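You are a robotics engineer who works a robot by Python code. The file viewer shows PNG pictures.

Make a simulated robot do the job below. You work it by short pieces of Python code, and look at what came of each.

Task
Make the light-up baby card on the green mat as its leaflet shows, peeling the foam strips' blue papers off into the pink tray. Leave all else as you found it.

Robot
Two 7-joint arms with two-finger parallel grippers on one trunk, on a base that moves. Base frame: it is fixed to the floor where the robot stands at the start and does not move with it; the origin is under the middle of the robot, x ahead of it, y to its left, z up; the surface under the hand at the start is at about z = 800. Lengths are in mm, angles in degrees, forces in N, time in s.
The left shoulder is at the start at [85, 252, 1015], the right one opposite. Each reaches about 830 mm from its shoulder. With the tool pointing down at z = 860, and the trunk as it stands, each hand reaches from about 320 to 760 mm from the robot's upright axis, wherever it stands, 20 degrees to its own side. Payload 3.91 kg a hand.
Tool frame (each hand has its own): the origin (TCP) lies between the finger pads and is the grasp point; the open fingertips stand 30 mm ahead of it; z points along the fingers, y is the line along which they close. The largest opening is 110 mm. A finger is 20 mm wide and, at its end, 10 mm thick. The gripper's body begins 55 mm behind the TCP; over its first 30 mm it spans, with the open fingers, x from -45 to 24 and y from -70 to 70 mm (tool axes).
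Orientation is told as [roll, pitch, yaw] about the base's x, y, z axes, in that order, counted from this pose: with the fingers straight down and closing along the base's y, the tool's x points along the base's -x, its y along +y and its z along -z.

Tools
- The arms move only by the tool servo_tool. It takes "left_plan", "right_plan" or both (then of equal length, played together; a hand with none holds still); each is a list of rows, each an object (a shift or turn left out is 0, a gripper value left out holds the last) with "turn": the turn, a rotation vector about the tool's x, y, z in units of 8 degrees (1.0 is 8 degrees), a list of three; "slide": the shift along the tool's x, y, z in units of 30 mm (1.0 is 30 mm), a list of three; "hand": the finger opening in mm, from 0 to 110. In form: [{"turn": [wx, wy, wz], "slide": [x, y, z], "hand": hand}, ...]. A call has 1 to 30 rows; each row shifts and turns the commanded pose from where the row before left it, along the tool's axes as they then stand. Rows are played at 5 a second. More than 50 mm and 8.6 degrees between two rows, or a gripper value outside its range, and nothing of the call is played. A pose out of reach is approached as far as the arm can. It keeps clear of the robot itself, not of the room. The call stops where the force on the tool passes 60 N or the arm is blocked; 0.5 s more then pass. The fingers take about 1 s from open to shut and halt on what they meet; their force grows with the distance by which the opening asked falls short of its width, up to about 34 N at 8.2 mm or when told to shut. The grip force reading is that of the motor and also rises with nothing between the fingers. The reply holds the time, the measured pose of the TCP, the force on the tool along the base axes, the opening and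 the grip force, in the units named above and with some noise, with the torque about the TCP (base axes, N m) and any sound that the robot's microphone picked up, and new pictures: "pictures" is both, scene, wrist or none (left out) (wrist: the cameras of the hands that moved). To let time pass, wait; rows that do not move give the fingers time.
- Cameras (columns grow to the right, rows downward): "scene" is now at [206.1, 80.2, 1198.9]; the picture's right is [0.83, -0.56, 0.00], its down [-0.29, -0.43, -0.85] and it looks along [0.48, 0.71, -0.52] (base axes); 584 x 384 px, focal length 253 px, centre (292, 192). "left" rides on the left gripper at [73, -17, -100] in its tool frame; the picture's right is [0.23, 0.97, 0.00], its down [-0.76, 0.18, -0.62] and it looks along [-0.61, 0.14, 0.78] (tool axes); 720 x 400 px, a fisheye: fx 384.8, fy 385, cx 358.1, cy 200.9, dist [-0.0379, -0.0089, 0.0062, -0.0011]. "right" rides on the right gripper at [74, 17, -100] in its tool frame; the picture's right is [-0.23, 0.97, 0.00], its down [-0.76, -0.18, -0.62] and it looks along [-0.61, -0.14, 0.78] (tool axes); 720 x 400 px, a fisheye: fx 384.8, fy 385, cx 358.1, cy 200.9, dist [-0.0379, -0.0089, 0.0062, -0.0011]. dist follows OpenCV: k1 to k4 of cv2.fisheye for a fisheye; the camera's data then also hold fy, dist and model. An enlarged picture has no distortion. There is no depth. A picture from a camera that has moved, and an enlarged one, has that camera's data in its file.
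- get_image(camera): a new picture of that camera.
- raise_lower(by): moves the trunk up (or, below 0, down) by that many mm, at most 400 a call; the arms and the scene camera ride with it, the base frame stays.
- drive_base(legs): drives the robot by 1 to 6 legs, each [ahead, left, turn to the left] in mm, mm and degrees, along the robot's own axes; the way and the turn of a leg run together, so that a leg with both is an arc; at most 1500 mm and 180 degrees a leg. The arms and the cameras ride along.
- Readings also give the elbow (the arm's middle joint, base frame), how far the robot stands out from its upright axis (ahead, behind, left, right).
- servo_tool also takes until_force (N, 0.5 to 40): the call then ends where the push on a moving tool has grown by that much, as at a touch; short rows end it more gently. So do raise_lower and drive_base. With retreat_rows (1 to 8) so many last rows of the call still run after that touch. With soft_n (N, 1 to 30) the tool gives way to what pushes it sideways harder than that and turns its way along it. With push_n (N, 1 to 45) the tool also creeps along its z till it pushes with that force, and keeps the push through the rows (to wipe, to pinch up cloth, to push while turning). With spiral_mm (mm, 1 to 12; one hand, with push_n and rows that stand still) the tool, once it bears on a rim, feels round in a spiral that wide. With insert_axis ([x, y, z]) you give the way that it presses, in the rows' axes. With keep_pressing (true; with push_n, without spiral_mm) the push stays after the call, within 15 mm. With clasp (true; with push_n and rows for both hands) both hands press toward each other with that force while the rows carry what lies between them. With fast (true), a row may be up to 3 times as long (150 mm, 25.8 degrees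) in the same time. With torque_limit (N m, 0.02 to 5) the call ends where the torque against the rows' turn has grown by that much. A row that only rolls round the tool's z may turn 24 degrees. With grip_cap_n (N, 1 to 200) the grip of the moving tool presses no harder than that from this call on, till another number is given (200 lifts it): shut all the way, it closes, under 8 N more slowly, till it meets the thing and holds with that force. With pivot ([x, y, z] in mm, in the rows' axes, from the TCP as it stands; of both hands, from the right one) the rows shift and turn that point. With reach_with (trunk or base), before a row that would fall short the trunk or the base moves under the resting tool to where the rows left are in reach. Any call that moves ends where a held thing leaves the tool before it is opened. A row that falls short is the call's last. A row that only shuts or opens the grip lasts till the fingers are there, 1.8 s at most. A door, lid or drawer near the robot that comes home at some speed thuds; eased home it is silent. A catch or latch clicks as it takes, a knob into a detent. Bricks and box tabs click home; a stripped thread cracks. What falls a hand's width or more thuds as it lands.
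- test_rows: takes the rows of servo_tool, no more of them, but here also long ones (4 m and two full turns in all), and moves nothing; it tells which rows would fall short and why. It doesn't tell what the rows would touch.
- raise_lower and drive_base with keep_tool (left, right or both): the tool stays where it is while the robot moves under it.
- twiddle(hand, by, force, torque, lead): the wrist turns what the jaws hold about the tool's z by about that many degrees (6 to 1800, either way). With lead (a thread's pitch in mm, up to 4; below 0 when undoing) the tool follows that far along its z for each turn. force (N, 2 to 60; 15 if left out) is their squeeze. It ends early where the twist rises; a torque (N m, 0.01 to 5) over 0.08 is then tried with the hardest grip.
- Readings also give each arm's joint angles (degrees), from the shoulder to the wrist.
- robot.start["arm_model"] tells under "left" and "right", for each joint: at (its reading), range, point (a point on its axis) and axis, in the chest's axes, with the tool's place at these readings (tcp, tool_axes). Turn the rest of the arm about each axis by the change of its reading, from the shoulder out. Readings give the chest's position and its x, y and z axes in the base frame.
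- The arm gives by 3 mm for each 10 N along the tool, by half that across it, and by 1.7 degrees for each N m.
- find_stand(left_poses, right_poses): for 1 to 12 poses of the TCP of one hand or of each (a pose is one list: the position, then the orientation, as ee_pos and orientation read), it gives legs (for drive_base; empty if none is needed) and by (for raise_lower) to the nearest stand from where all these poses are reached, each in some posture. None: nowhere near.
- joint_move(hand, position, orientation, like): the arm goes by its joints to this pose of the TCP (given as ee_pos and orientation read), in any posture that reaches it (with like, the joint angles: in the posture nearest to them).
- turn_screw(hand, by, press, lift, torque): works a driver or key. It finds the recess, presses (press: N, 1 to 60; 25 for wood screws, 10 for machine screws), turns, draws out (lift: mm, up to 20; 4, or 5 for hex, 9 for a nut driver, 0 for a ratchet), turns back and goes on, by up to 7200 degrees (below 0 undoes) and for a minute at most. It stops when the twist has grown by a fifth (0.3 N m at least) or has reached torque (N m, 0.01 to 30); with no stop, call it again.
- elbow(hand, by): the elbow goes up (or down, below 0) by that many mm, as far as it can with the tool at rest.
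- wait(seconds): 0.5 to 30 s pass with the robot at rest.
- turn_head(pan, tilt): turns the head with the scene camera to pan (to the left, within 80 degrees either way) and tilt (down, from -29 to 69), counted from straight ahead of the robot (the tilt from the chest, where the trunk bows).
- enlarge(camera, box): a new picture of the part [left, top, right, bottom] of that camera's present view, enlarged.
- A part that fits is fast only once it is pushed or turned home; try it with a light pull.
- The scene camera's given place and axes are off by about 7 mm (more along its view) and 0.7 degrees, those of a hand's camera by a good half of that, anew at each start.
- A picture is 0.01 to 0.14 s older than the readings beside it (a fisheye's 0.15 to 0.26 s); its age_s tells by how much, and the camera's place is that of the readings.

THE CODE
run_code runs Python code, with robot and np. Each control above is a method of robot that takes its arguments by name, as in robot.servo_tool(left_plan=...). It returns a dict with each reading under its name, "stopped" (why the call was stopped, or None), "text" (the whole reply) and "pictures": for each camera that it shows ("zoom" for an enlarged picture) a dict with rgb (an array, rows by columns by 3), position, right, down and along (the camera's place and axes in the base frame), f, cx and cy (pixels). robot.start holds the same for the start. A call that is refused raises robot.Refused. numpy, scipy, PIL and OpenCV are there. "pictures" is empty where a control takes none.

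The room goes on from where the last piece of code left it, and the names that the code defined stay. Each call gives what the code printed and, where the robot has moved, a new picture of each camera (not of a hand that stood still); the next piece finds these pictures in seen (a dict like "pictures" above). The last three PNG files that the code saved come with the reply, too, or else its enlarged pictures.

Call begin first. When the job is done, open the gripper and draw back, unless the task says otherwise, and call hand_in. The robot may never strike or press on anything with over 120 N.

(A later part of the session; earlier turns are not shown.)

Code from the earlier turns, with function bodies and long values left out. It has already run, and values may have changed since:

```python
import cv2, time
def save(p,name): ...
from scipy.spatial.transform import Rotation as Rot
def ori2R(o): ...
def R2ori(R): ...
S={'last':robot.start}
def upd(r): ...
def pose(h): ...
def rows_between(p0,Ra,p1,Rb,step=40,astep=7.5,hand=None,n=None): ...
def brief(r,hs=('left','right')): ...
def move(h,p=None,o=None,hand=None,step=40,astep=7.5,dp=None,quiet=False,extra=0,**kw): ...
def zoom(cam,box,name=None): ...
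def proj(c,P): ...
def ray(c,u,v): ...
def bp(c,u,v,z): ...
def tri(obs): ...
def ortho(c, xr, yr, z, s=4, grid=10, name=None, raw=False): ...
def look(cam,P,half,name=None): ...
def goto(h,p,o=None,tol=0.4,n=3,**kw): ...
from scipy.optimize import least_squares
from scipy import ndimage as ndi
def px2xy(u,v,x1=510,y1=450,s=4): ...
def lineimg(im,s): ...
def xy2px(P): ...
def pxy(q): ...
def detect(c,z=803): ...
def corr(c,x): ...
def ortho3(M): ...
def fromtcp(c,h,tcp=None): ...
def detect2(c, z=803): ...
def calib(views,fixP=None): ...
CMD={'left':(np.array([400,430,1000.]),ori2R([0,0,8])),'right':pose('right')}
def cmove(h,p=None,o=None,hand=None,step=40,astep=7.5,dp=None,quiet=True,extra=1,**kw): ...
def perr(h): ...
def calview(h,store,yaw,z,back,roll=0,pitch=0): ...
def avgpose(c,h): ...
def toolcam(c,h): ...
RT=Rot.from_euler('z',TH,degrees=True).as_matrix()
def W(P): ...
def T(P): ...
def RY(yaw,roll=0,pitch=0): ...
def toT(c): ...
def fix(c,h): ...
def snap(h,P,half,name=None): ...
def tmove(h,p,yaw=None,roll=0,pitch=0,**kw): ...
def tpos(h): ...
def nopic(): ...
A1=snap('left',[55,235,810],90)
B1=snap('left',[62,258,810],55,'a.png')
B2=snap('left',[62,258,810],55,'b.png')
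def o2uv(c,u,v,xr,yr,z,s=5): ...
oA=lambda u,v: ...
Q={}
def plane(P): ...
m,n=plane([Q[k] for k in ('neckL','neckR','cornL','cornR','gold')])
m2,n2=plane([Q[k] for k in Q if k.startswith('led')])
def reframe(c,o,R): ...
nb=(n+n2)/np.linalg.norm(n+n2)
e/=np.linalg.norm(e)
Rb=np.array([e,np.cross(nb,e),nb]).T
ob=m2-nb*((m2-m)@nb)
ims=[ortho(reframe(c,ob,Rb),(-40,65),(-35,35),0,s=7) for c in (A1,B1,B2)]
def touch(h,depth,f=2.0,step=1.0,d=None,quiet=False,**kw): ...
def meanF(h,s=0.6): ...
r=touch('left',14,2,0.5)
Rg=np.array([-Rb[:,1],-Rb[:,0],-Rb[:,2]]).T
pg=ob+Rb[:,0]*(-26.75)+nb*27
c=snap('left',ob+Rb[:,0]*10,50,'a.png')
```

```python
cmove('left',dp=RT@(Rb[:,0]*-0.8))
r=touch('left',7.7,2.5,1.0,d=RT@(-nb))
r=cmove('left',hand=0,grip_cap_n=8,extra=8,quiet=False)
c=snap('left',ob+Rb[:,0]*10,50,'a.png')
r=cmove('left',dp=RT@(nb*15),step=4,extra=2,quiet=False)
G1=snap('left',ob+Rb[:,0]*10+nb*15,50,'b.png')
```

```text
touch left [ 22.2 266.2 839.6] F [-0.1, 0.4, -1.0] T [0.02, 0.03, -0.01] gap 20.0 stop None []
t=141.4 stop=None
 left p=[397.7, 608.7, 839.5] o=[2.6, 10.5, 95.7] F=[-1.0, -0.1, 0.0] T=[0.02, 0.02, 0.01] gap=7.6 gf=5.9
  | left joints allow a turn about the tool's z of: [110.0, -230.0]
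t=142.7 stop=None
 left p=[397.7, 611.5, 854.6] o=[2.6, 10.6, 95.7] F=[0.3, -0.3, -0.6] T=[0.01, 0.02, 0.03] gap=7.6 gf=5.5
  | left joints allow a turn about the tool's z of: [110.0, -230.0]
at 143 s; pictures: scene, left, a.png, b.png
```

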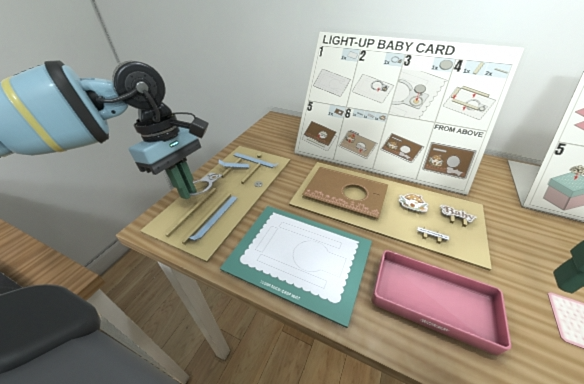

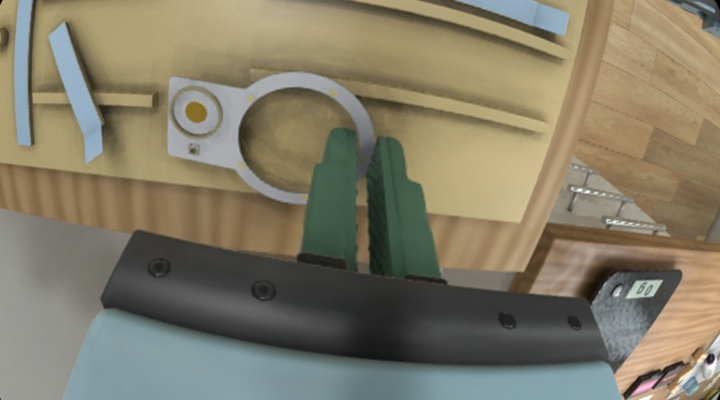

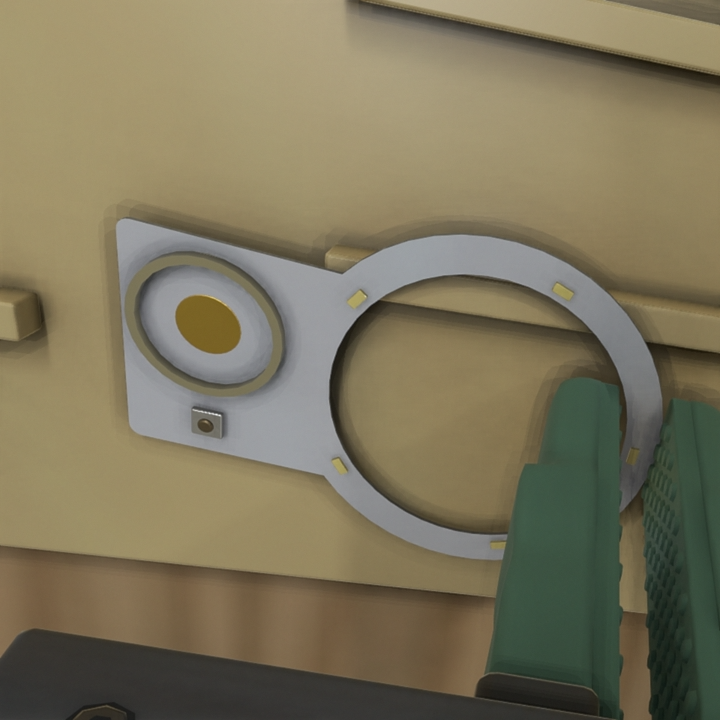

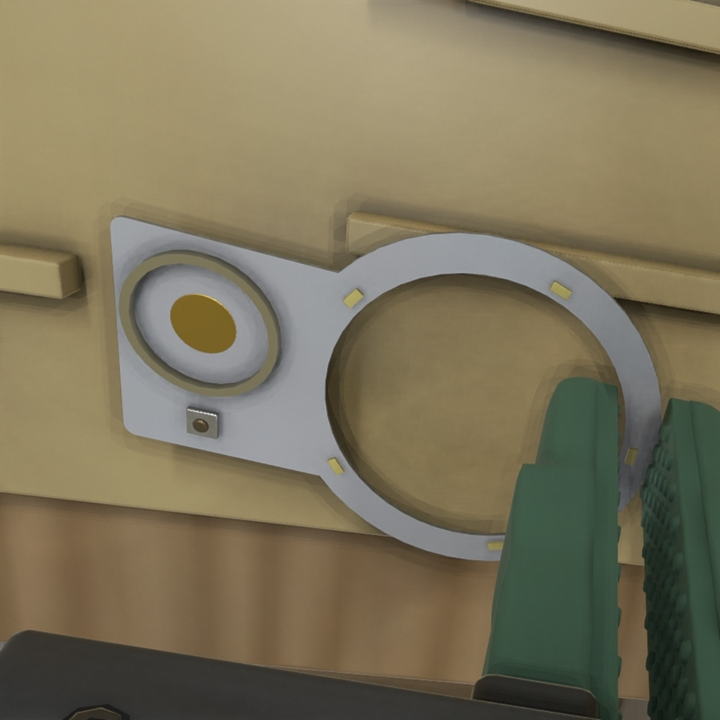

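```python
def arc(cx,cy,R,a0,a1,ds=1.5,z=0,out=1):
    a=np.radians(np.linspace(a0,a1,max(3,int(abs(np.radians(a1-a0))*R/ds))))
    return np.c_[cx+R*np.cos(a),cy+R*np.sin(a),np.full(len(a),z)],out*np.c_[np.cos(a),np.sin(a),0*a]
def seg(p,q,nrm,ds=1.5,z=0,m=1.5):
    p=np.array(p,float);q=np.array(q,float);L=np.linalg.norm(q-p); t=np.linspace(m/L,1-m/L,max(3,int(L/ds)))
    return np.c_[p+t[:,None]*(q-p),np.full(len(t),z)],np.tile(np.r_[nrm,0.],(len(t),1))
def cat(L): return np.vstack([l[0] for l in L]),np.vstack([l[1] for l in L])
def rectm(a0,a1,b0,b1,z=0,ds=1.5,dse=0.7):
    da=ds if a1-a0>30 else dse; db=ds if b1-b0>30 else dse
    return cat([seg((a0,b0),(a1,b0),(0,-1),da,z),seg((a0,b1),(a1,b1),(0,1),da,z),seg((a0,b0),(a0,b1),(-1,0),db,z),seg((a1,b0),(a1,b1),(1,0),db,z)])
def efit(cams,model,o,R,feat,mode='edge',win=(3,1.5,0.8,0.5),prior=(5,5,5,3,3,5),thr=8,name=None,verbose=True,maskf=None):
    """pose (o,R) of model in the cams' frame. edge: feat falls along the outward normal. line: feat peak"""
    if isinstance(cams,dict): cams=[cams]
    P,N=model; x=np.zeros(6); o=np.array(o,float)
    Fs=[cv2.GaussianBlur(feat(c['rgb'].astype(np.float32)),(0,0),0.8) for c in cams]
    Ms=[None if maskf is None else maskf(c) for c in cams]
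    def pose_(x): return o+R@x[:3],R@Rot.from_rotvec(np.radians(x[3:])).as_matrix()
    for w in win:
        oo,RR=pose_(x); data=[]
        for c,F,M in zip(cams,Fs,Ms):
            Pw=oo+P@RR.T; uv=proj(c,Pw); Tn=np.cross([0,0,1.],N)
            t=proj(c,Pw+0.1*Tn@RR.T)-uv; t/=np.linalg.norm(t,axis=1)[:,None]; nn=np.c_[-t[:,1],t[:,0]]
            dn=((proj(c,Pw+0.1*N@RR.T)-uv)*nn).sum(1)*10; nn*=np.sign(dn)[:,None]; dn=np.abs(dn)
            ww=np.linspace(-w,w,41); G=uv[:,None]+ww[None,:,None]*dn[:,None,None]*nn[:,None]
            sm=lambda G,F=F: ndi.map_coordinates(F,[G[...,1]-.5,G[...,0]-.5],order=1,mode='nearest')
            if mode=='edge': v=sm(G-1.2*nn[:,None])-sm(G+1.2*nn[:,None])
            else: v=sm(G)-np.maximum(sm(G+3.5*nn[:,None]),sm(G-3.5*nn[:,None]))
            k=v.argmax(1); ii=np.arange(len(k)); H,Wd=F.shape
            ok=(v[ii,k]>thr)&(k>0)&(k<40)&(uv[:,0]>8)&(uv[:,0]<Wd-8)&(uv[:,1]>8)&(uv[:,1]<H-8)
            wt=np.clip(v-0.7*v.max(1,keepdims=True),0,None)*(np.abs(np.arange(41)[None]-k[:,None])*(ww[1]-ww[0])*dn[:,None]<3)
            off=(wt*ww).sum(1)/(wt.sum(1)+1e-9); q=uv+(off*dn)[:,None]*nn
            if M is not None: ok&=ndi.map_coordinates(M.astype(np.float32),[q[:,1],q[:,0]],order=0)>0.5
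            data.append((c,ok,q,nn,dn))
        def f(x):
            oo,RR=pose_(x)
            return np.r_[np.concatenate([((proj(c,oo+P[ok]@RR.T)-q[ok])*nn[ok]).sum(1)/dn[ok] for c,ok,q,nn,dn in data]),0.3*x/np.array(prior)]
        s=least_squares(f,x,loss='cauchy',f_scale=max(0.15,w/4)); x=s.x
    oo,RR=pose_(x)
    if verbose: print('efit n',[int(d[1].sum()) for d in data],'of',len(P),'med',np.round(np.median(np.abs(s.fun[:-6])),3),'x',np.round(x,2))
    if name:
        ims=[]
        for c,ok,q,nn,dn in data:
            im=c['rgb'].copy()
            for u,k in zip(proj(c,oo+P@RR.T),ok): cv2.circle(im,(int(u[0]),int(u[1])),1,(255,0,0) if k else (0,0,255),-1)
            ims.append(im)
        save(np.hstack(ims),name)
    return oo,RR
def nofinger(c):
    im=c['rgb'].astype(np.float32); g=(im[...,1]>im[...,0]*1.15)&(im[...,1]>im[...,2]*1.15)|(im.max(2)<45)
    return ~ndi.binary_dilation(ndi.binary_opening(g,iterations=2),iterations=6)
BOARD=cat([arc(0,0,30.75,42,318),arc(0,0,24.75,0,358,out=-1),seg((25,18.8),(55,18.8),(0,1)),seg((25,-18.8),(55,-18.8),(0,-1)),seg((57,-17),(57,17),(1,0))])
def intool(c): return reframe(c,c['tp'],c['tR'])
fB=lambda im: im[...,2]
Rbt=Rg.T@Rb; obt=Rg.T@(ob-pg)
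bo,bR=efit(intool(G1),BOARD,obt,Rbt,fB,name='a.png',maskf=nofinger)
print(np.round(bo,2),np.round(bR,4))
for k,p in dict(grip=[-27,0,0],tabL=[57,18.8,0],tabR=[57,-18.8,0],L=[0,30,0],R=[0,-30,0]).items(): print(k,np.round(bo+bR@np.array(p),2))
```

```text
efit n [209] of 263 med 0.06 x [-0.14 -0.34  0.83  0.43  0.25 -1.68]
[  0.34 -26.61  26.17] [[ 0.0293 -0.9995  0.0076]
 [-0.9996 -0.0293 -0.0042]
 [ 0.0044 -0.0075 -1.    ]]
grip [-0.45  0.38 26.05]
tabL [-16.78 -84.13  26.28]
tabR [ 20.8  -83.03  26.56]
L [-29.65 -27.49  25.95]
R [ 30.33 -25.73  26.4 ]
at 143 s; pictures: a.png
```

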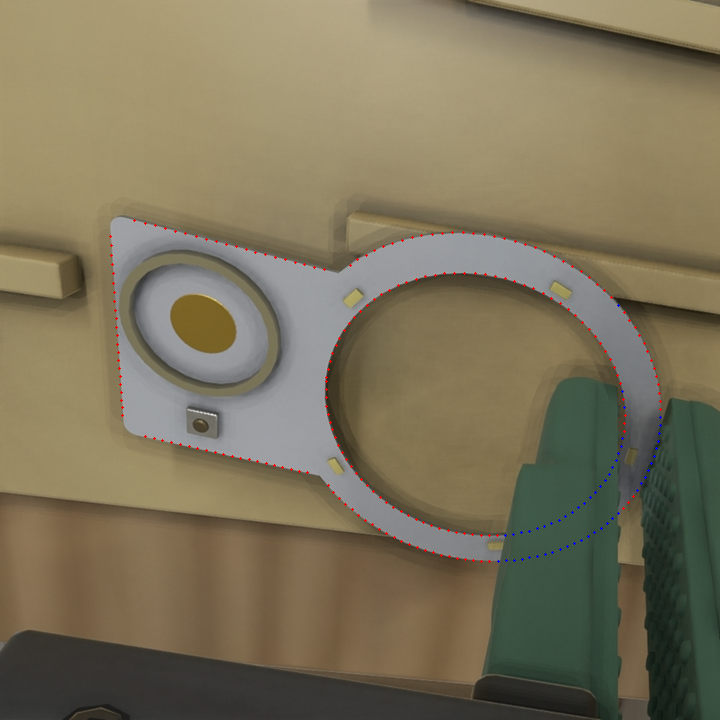

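```python
ZC=807.4
RECTS=[rectm(34.57,48.45,-60.6,60.6),rectm(-48.45,-34.57,-60.6,60.6),rectm(-30.5,30.5,61.14,75.02)]
CARD=cat(RECTS+[arc(0,-20,31.3,-48,228),seg((19.35,-45),(19.35,-77.6),(1,0)),seg((-19.35,-45),(-19.35,-77.6),(-1,0)),seg((-19.35,-77.6),(19.35,-77.6),(0,-1))])
fD=lambda im: -im.mean(2)
def cardfit(c,model=None,name=None,mode='line',feat=fD,thr=8,z=None,**kw):
    """true tool pose in the card frame from the picture"""
    o,R=efit(c,CARD if model is None else model,[0,0,ZC if z is None else z],np.eye(3),feat,mode=mode,prior=kw.pop('prior',(1.5,1.5,1.5,.05,.05,.5)),thr=thr,name=name,maskf=kw.pop('maskf',nofinger),**kw)
    return R.T@(c['tp']-o)+[0,0,ZC if z is None else z],R.T@c['tR']
def Rz(a): return Rot.from_euler('z',a,degrees=True).as_matrix()
def tool_for(obj_o,obj_R,want_o,want_R):
    R=want_R@obj_R.T; return np.array(want_o,float)-R@obj_o,R
def nudge(h,cur,want,**kw):
    """move by the difference between two tool poses given in the card frame"""
    dR=RT@want[1]@cur[1].T@RT.T
    return cmove(h,CMD[h][0]+RT@(want[0]-cur[0]),dR@CMD[h][1],**kw)
cmove('left',dp=[0,0,30],step=15)
pw,Rw=tool_for(bo,bR,[0,-20,ZC+4],Rz(-90))
cmove('left',W(pw+[0,0,45]),RT@Rw,step=20,astep=5)
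cmove('left',W(pw+[0,0,8]),step=10,extra=3)
c=snap('left',[0,-5,ZC],85)
cur=cardfit(c,name='a.png'); print(cur[0],pw,np.degrees(Rot.from_matrix(Rw@cur[1].T).as_rotvec()))
c2=snap('left',[0,-30,ZC+12],55)
bo2,bR2=efit(intool(c2),BOARD,bo,bR,lambda im:-im[...,0],name='b.png',maskf=nofinger,win=(1,.6,.4),thr=6)
```

```text
efit n [445] of 681 med 0.026 x [ 0.   -0.07  0.49  0.09 -0.22 -0.01]
[ -0.43297181   6.77181112 843.93331347] [ -0.24383207   6.72050936 837.45606042] [ 0.22550292 -0.28730445 -0.12358731]
efit n [112] of 263 med 0.092 x [-0.5  -0.41 -0.28  1.23 -1.25 -0.35]
at 149 s; pictures: scene, left, a.png, b.png
```

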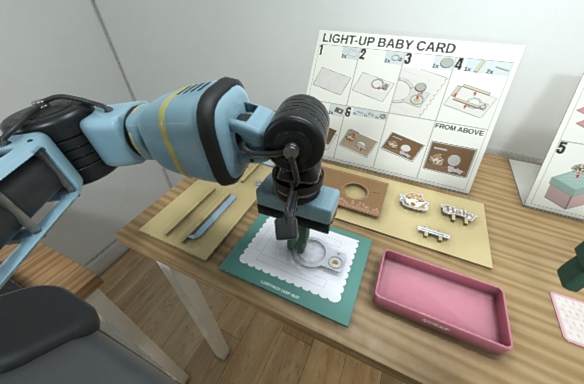

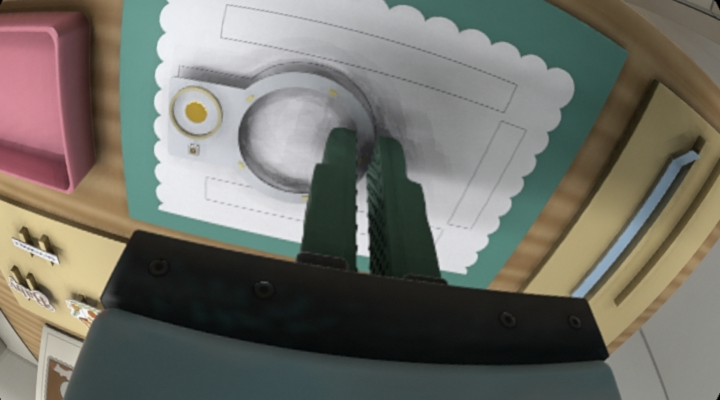

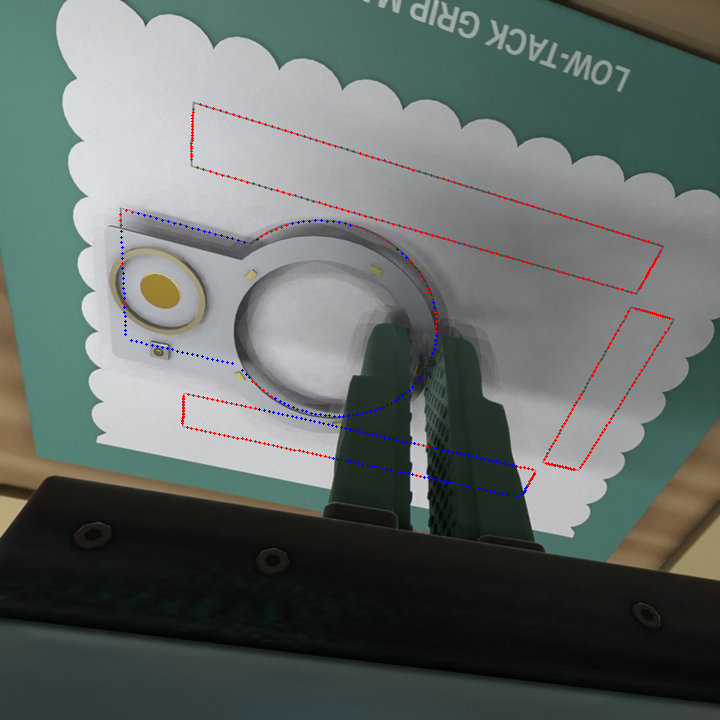

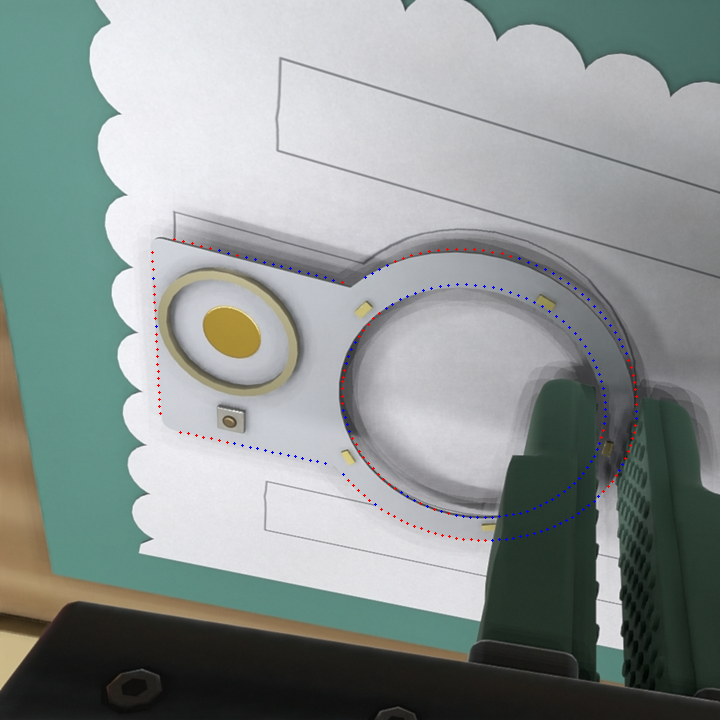

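```python
nudge('left',cur,(np.r_[pw[:2],840.0],Rw),step=2,extra=2)
r=touch('left',5,1.5,0.4)
c=snap('left',[0,-5,ZC],85)
cur=cardfit(c,model=cat(RECTS),name='a.png'); print(cur[0],pw,np.degrees(Rot.from_matrix(Rw@cur[1].T).as_rotvec()))
print('board centre',cur[0]+cur[1]@bo,'tab',cur[0]+cur[1]@(bo+bR@[57,0,0]))
```

```text
touch left [  0.8   6.3 838.1] F [-0.6, 0.3, -0.6] T [0.05, 0.0, 0.0] gap 7.6 stop stopped in row 9 (left hand): the force on the tool changed by as much as was asked; the commanded pose now lies on the row's line, as far along as the tool got []
efit n [418] of 514 med 0.023 x [ 0.19 -0.16  0.53  0.16 -0.16  0.14]
[  0.20209193   7.11646545 837.686073  ] [ -0.24383207   6.72050936 837.45606042] [0.00138829 0.18880544 0.37658205]
board centre [  0.35615387 -19.60598285 811.63131564] tab [ -0.01848304 -76.60475167 811.63207948]
at 152 s; pictures: scene, left, a.png
```

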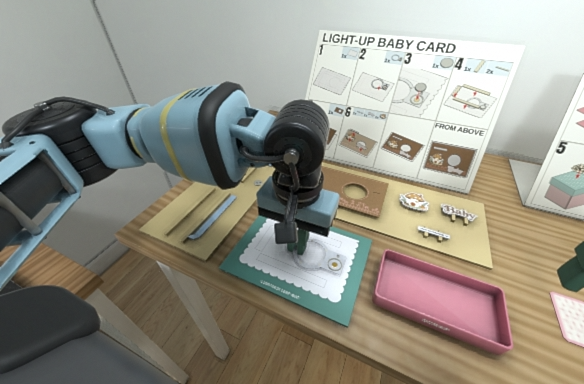

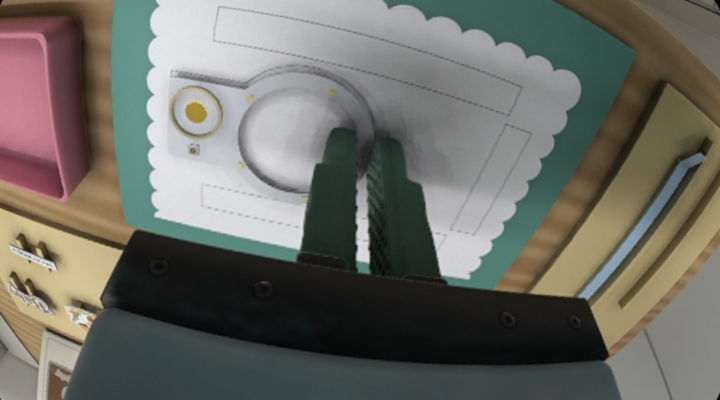

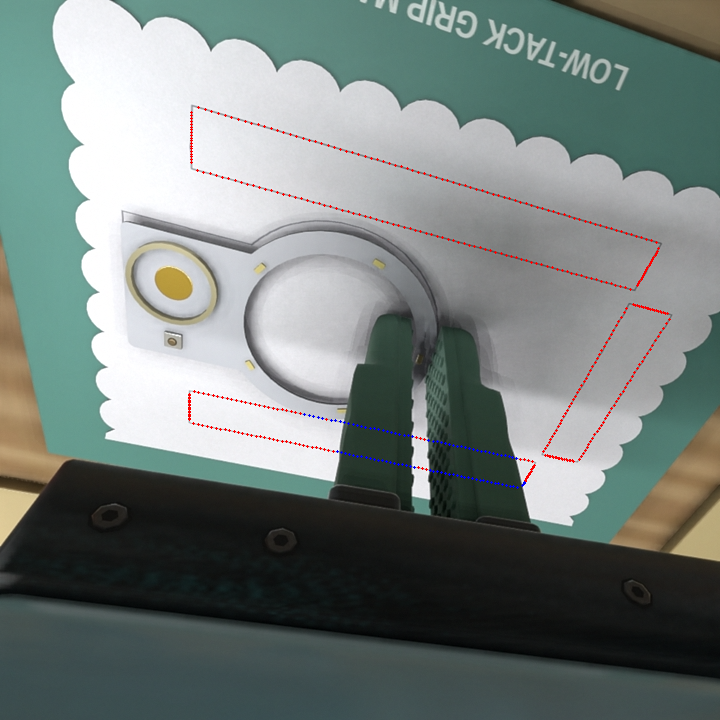

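```python
cmove('left',dp=RT@np.array([-0.2,-0.3,0.3]),extra=2)
r=cmove('left',hand=16,extra=4,quiet=False)
cmove('left',dp=[0,0,25],step=6)
tmove('left',[-25,-15,875],0,hand=110,extra=4)
c=snap('left',[0,-5,ZC],80)
cur=cardfit(c,model=cat(RECTS))
def recam(c,cur):
    d=reframe(intool(c),-cur[1].T@cur[0],cur[1].T); d['tp'],d['tR']=cur; return d
ortho(recam(c,cur),(-55,55),(-95,30),ZC+1,s=7,name='a.png');
```

```text
t=154.5 stop=None
 left p=[415.4, 348.3, 838.1] o=[-0.1, 0.0, 10.1] F=[0.5, 0.0, -0.1] T=[0.02, -0.01, 0.01] gap=15.6 gf=0.1
  | left joints allow a turn about the tool's z of: [70.0, -270.0]
efit n [457] of 514 med 0.013 x [-0.83  0.28  0.29  0.13 -0.13  0.  ]
at 157 s; pictures: scene, left, a.png
```

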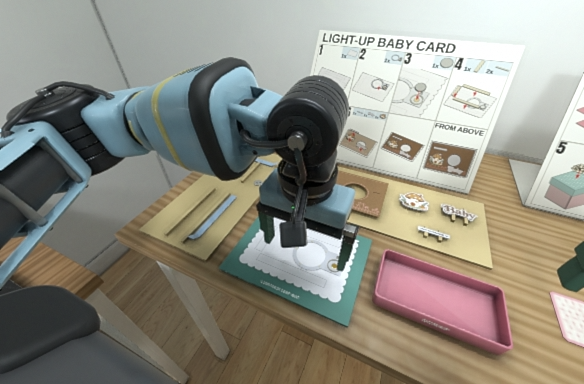

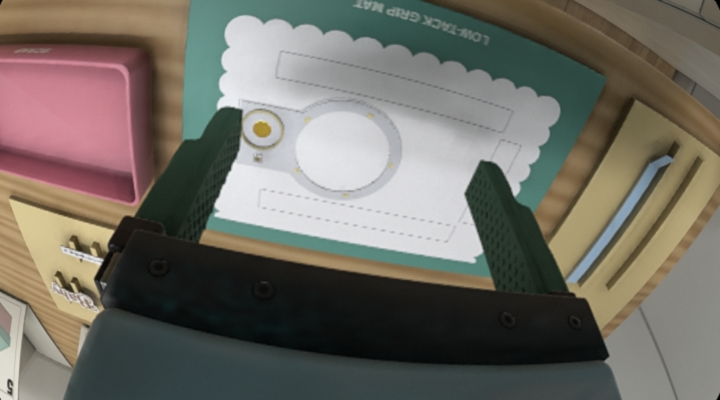

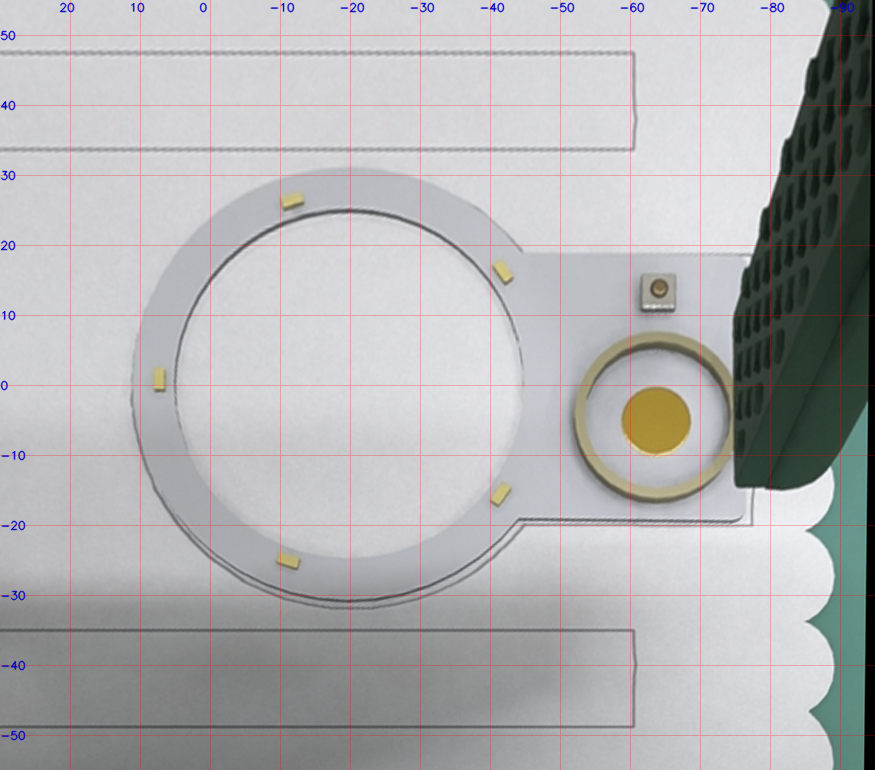

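```python
def sounds(r): return [l for l in r['text'].split('\n') if not l.startswith(('t:','left_','right_','trunk travel','robot x','stands out','chest ','head pan','left joints','right joints'))]
def press(h,p,ztop,f=10,hold=1.0,yaw=None,hand=None,up=12):
    tmove(h,[p[0],p[1],ztop+30+up],yaw,hand=hand,extra=3 if hand is not None else 1)
    tmove(h,[p[0],p[1],ztop+30+3],step=6)
    r=touch(h,14,f,0.5,quiet=True); s1=sounds(r); z1=tpos(h); F1=r[h+'_force']
    F=meanF(h,hold); 
    if F[2]<0.75*f and r['stopped']:
        cmove(h,dp=[0,0,-0.3*(f-F[2])],extra=2); F=meanF(h,hold)
    print('press',p,'at',z1,F1,'->',tpos(h),F,s1,sounds(S['last']))
    tmove(h,[p[0],p[1],ztop+30+up],step=6)
press('left',[0,-27],ZC+1,f=10,yaw=90,hand=46,up=20)
tmove('left',[0,-40,875],90,hand=46,extra=3)
c=snap('left',[0,-30,ZC],70)
cur=cardfit(c,model=cat(RECTS))
ortho(recam(c,cur),(-55,55),(-95,30),ZC+1,s=7,name='a.png');
```

```text
press [0, -27] at [  0.2 -27.5 839.6] [-0.2, 0.2, 1.2] -> [  0.2 -27.5 839.5] [-0.32  0.58  6.14] ["stopped in row 16 (left hand): the force on the tool changed by as much as was asked; the commanded pose now lies on the row's line, as far along as the tool got"] []
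efit n [291] of 514 med 0.015 x [ 0.02  0.23  1.11  0.13  0.01 -0.05]
at 170 s; pictures: scene, left, a.png
```

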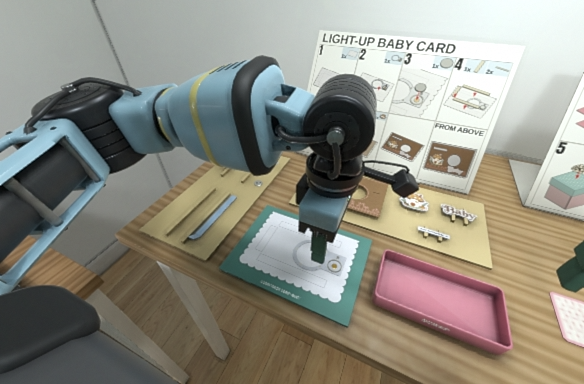

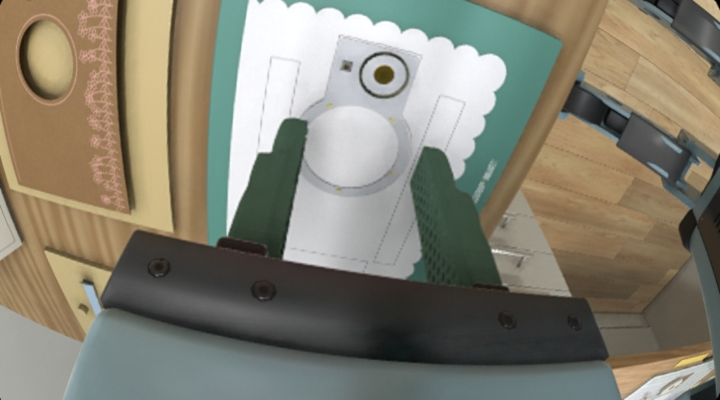

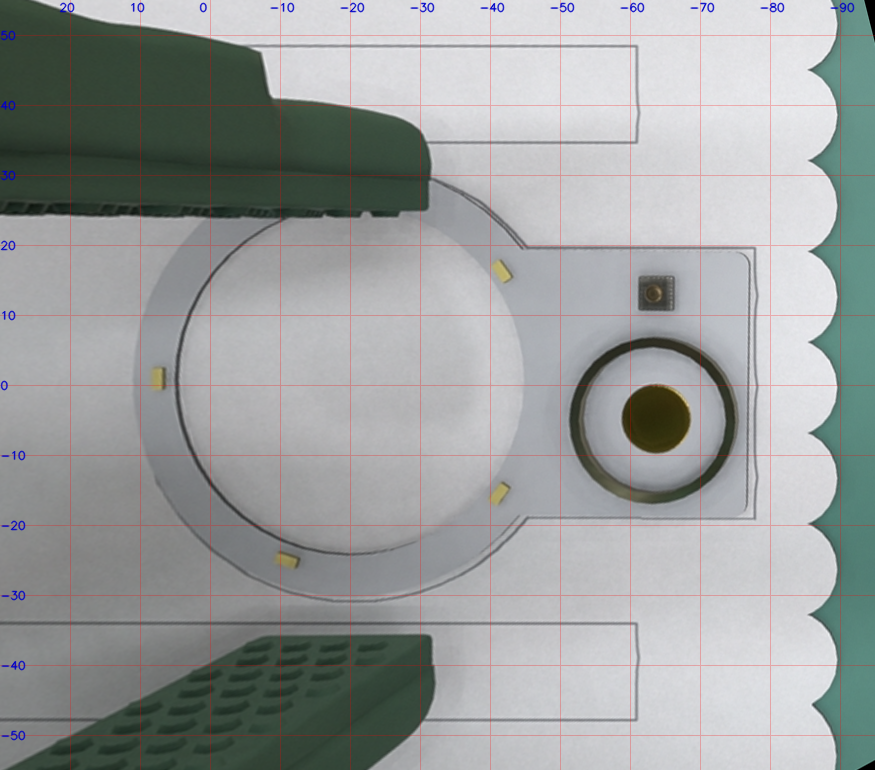

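```python
H1=snap('left',[-5,-63.7,ZC+2],20); H1=recam(H1,cur)
tmove('left',[0,0,890],hand=34)
tmove('left',[131,135,870],90,extra=3)
C1=snap('left',[131,162,809],22)
tmove('left',[115,162,865],0,extra=3)
C2=snap('left',[131,162,809],22)
save(np.hstack([C1['rgb'],C2['rgb']]),'a.png')
save(np.hstack([ortho(c,(115,147),(146,178),809.5,s=18,grid=5) for c in (C1,C2)]),'b.png')
save(H1,'c.png')
```

```text
at 176 s; pictures: scene, left, a.png, b.png, c.png
```

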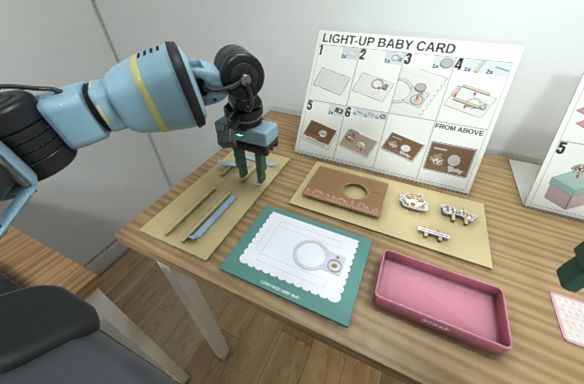

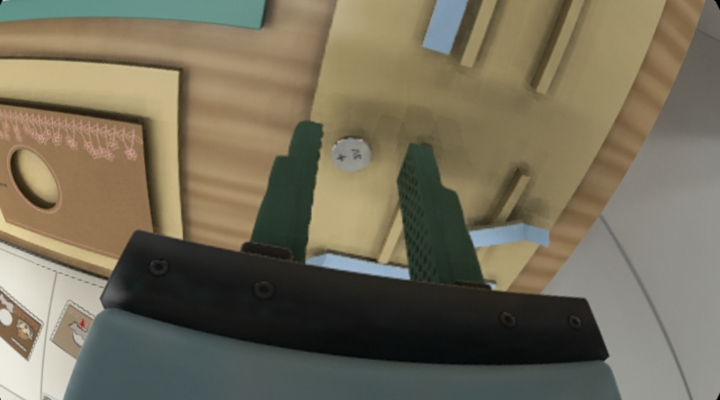

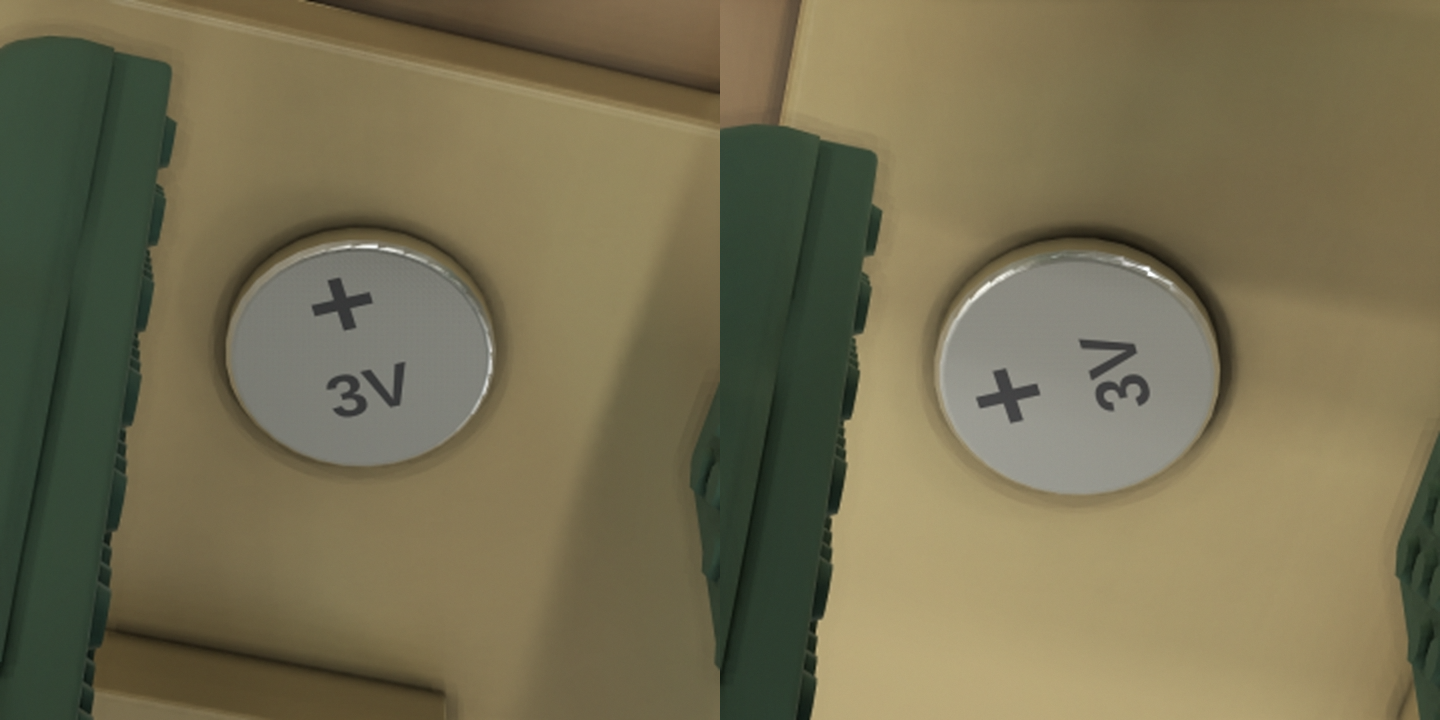

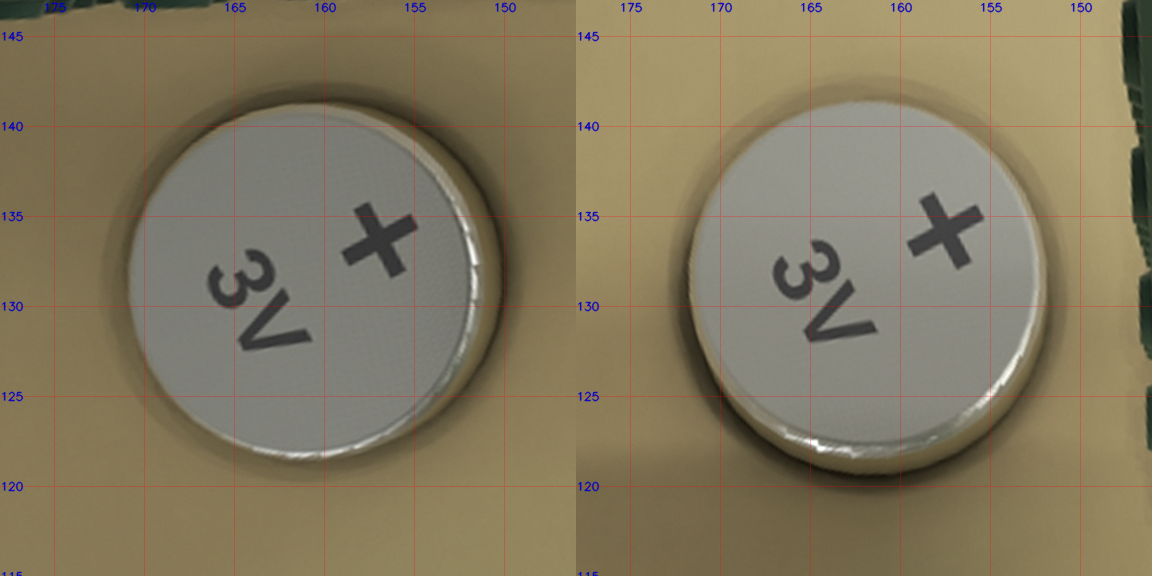

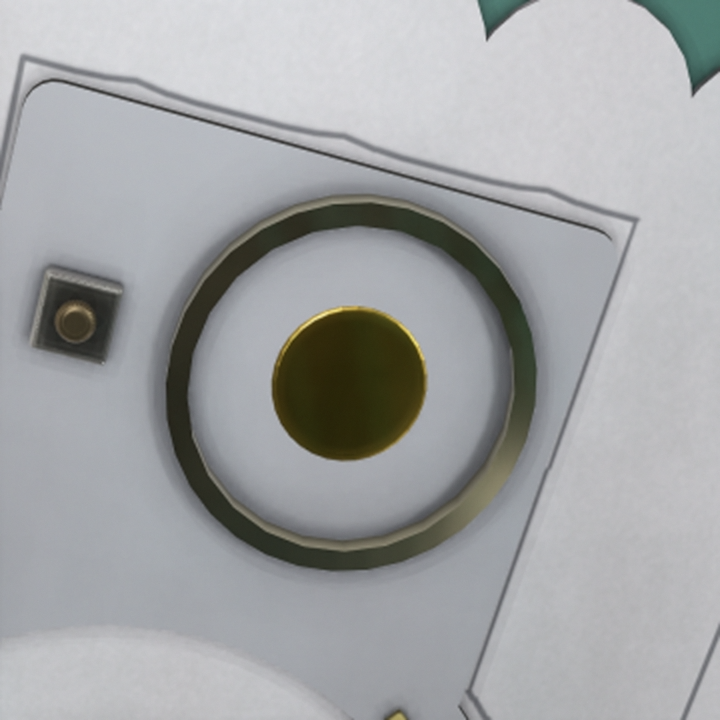

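```python
tmove('left',[131.5,161.6,845],0,hand=28,step=10)
tmove('left',[131.5,161.6,840],step=3,extra=2)
r=touch('left',6,1.5,0.4)
C3=snap('left',[131.5,161.6,809],22,'a.png')
def circ(R,z=0): return arc(0,0,R,0,357,ds=0.6,z=z)
Ry0=np.diag([-1.,1,-1])
co,cR=efit(intool(C3),circ(9.5),[0,0,27.5],Ry0,fB,prior=(5,5,5,.01,.01,.01),name='b.png',win=(2,1,.5),maskf=nofinger,thr=5); print(co)
```

```text
touch left [132.  161.5 836.3] F [0.7, 0.8, 0.1] T [-0.01, 0.03, 0.01] gap 28.5 stop stopped in row 9 (left hand): the force on the tool changed by as much as was asked; the commanded pose now lies on the row's line, as far along as the tool got []
efit n [80] of 98 med 0.022 x [-4.97 -0.98  5.49  0.    0.   -0.  ]
[ 4.96621346 -0.98162917 22.00674411]
at 181 s; pictures: scene, left, a.png, b.png
```

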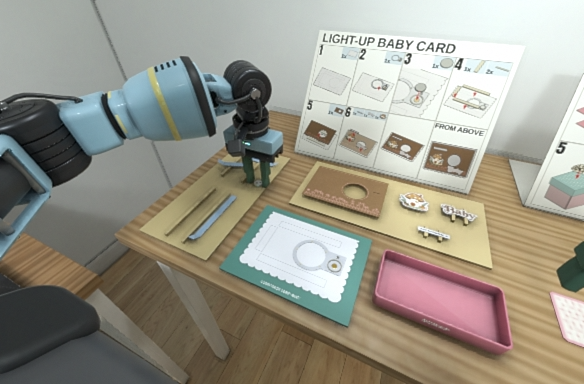

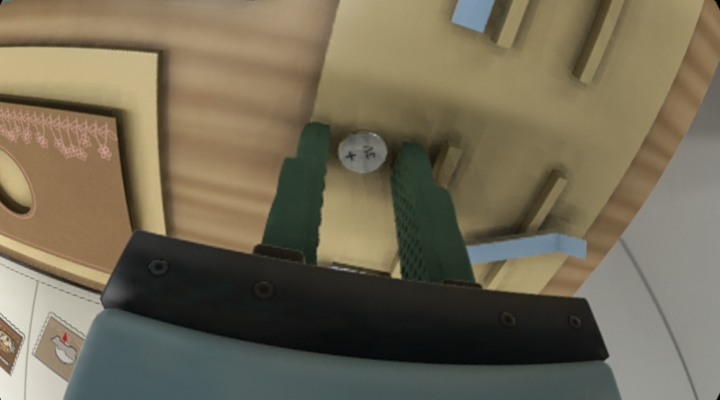

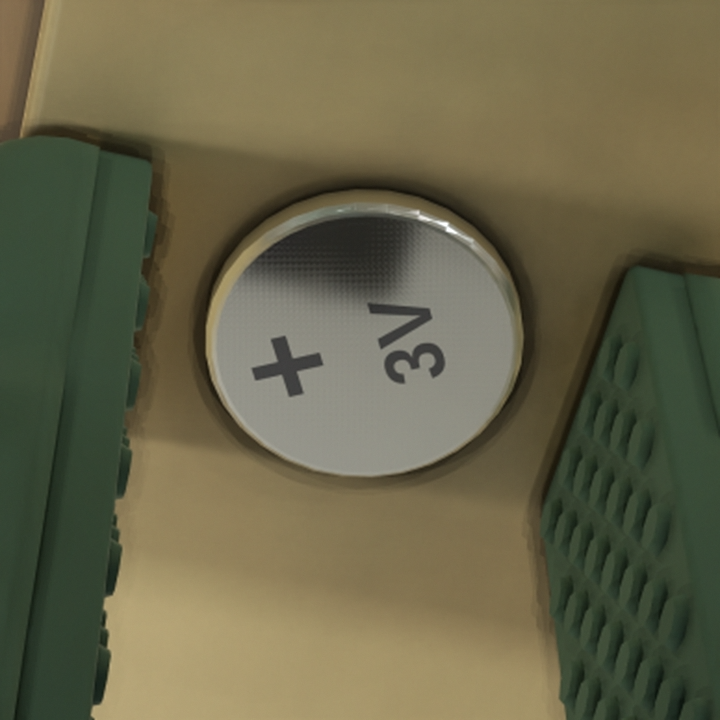

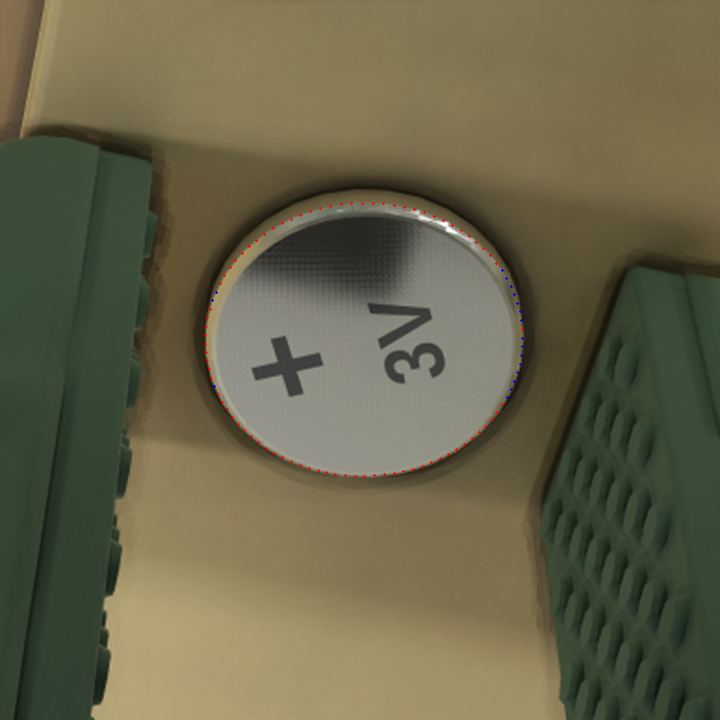

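```python
co,cR=efit(intool(C3),circ(9.88),[0,0,27.5],Ry0,fB,prior=(5,5,5,.01,.01,.01),win=(2,1,.5),maskf=nofinger,thr=5); print(co)
cmove('left',dp=[0,0,0.5],extra=2)
r=cmove('left',hand=0,grip_cap_n=8,extra=8,quiet=False)
r=cmove('left',dp=[0,0,20],step=4,extra=2,quiet=False)
C4=snap('left',[131.5,161.6,829],22,'a.png')
co,cR=efit(intool(C4),circ(9.88),[0,0,28],Ry0,fB,prior=(5,5,5,.01,.01,.01),win=(2,1,.5),maskf=nofinger,thr=5,name='b.png'); print(co)
```

```text
efit n [83] of 102 med 0.021 x [-1.96 -0.13  0.38  0.    0.   -0.  ]
[ 1.9613875  -0.1269965  27.12494512]
t=183.9 stop=None
 left p=[522.1, 523.0, 836.5] o=[-0.2, 0.1, 8.5] F=[0.5, -0.4, 0.0] T=[-0.01, 0.01, 0.01] gap=19.1 gf=8.7
  | left joints allow a turn about the tool's z of: [30.0, -310.0]
t=185.4 stop=None
 left p=[521.6, 523.5, 857.5] o=[-0.2, 0.1, 8.5] F=[-0.2, 0.5, -0.3] T=[-0.03, 0.02, 0.01] gap=19.1 gf=8.6
  | left joints allow a turn about the tool's z of: [30.0, -310.0]
efit n [71] of 102 med 0.05 x [-1.3  -0.19 -0.54  0.    0.    0.  ]
[ 1.29594552 -0.1942306  28.54174947]
at 185 s; pictures: scene, left, a.png, b.png
```

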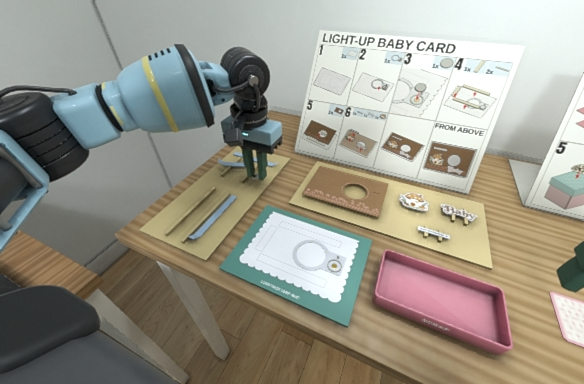

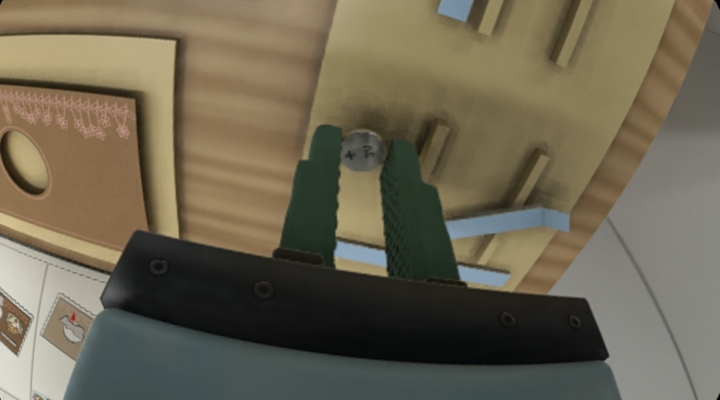

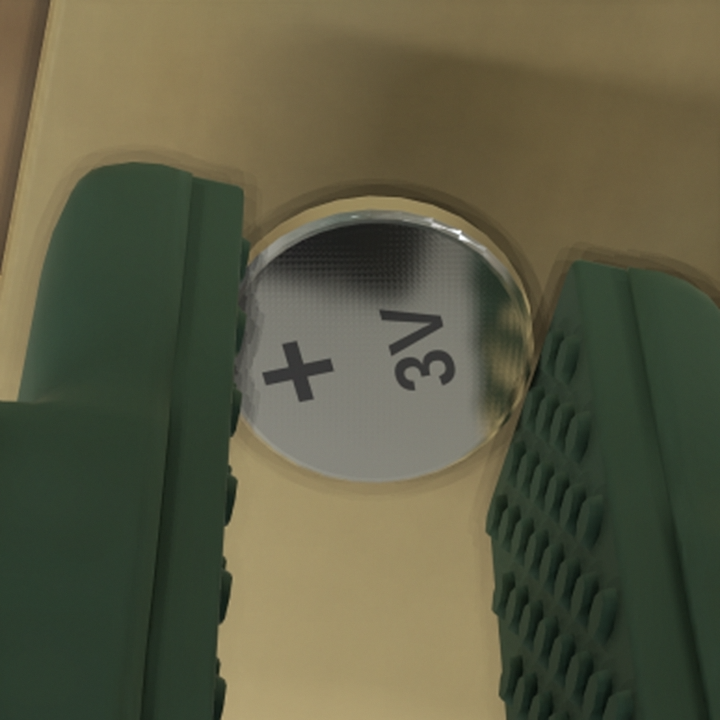

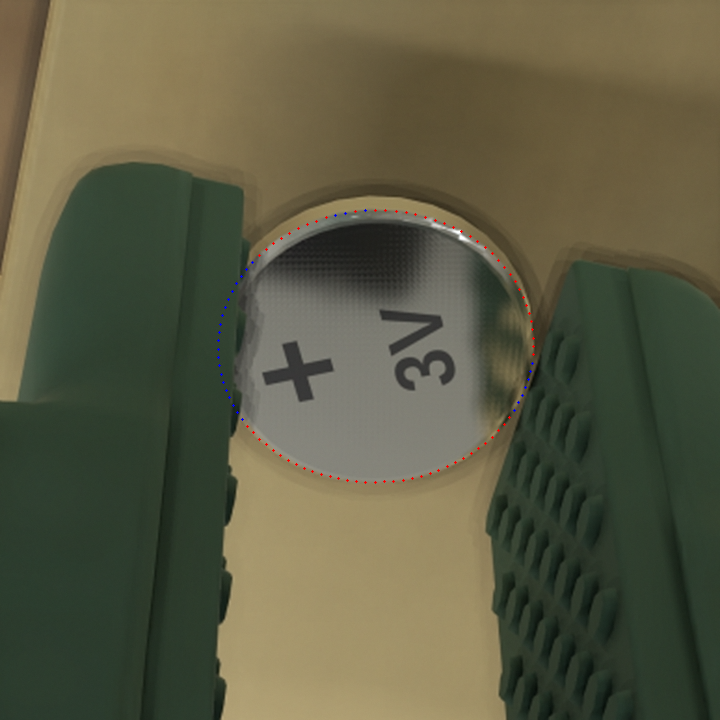

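```python
go,_=efit(H1,circ(4.9),[-4.9,-63.7,ZC+1.1],np.eye(3),lambda im:-im[...,2],prior=(5,5,.01,.01,.01,.01),win=(1.5,.8,.4)); print('gold',go)
go2,_=efit(H1,arc(0,0,11.7,0,357,ds=.6),[-4.9,-63.7,ZC+2.4],np.eye(3),lambda im:-im[...,2],prior=(5,5,.01,.01,.01,.01),win=(1.,.6,.4)); print('rim',go2)
cell_t=np.array([1.6,-0.25,28.0])
HOLD=np.array([go[0],go[1]])
pw=np.r_[HOLD,0]-Ry0@np.r_[cell_t[:2],0]
tmove('left',[100,140,880],0)
tmove('left',[pw[0],pw[1],870],0)
tmove('left',[pw[0],pw[1],845],step=8,extra=3)
c=snap('left',[0,-25,ZC],75)
cur=cardfit(c,model=cat(RECTS),name='a.png'); print(cur[0],pw,np.degrees(Rot.from_matrix(Ry0@cur[1].T).as_rotvec()))
nudge('left',cur,(np.r_[pw[:2],842.0],Ry0),step=1.5,extra=3)
c=snap('left',[0,-25,ZC],75)
cur=cardfit(c,model=cat(RECTS)); print(cur[0],'cell',cur[0]+cur[1]@cell_t)
c=snap('left',[*HOLD,ZC+3],22,'b.png')
```

```text
efit n [50] of 50 med 0.048 x [-0.04  0.02  0.    0.    0.   -0.  ]
gold [ -4.94034021 -63.67846848 808.50002884]
efit n [121] of 121 med 0.067 x [-0.13  0.12  0.    0.    0.    0.  ]
rim [ -5.02828477 -63.57962155 809.80052558]
efit n [460] of 514 med 0.019 x [-0.77 -0.45  0.08  0.12 -0.17 -0.02]
[ -2.57347453 -62.48604791 845.3372916 ] [ -3.34034021 -63.42846848   0.        ] [ 0.22591855 -0.23626769  0.04895977]
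efit n [460] of 514 med 0.02 x [-0.53 -0.67  0.33  0.17 -0.08  0.12]
[ -3.13699583 -62.89555274 841.87783767] cell [ -4.61698552 -63.1486593  813.87126581]
at 191 s; pictures: scene, left, a.png, b.png
```

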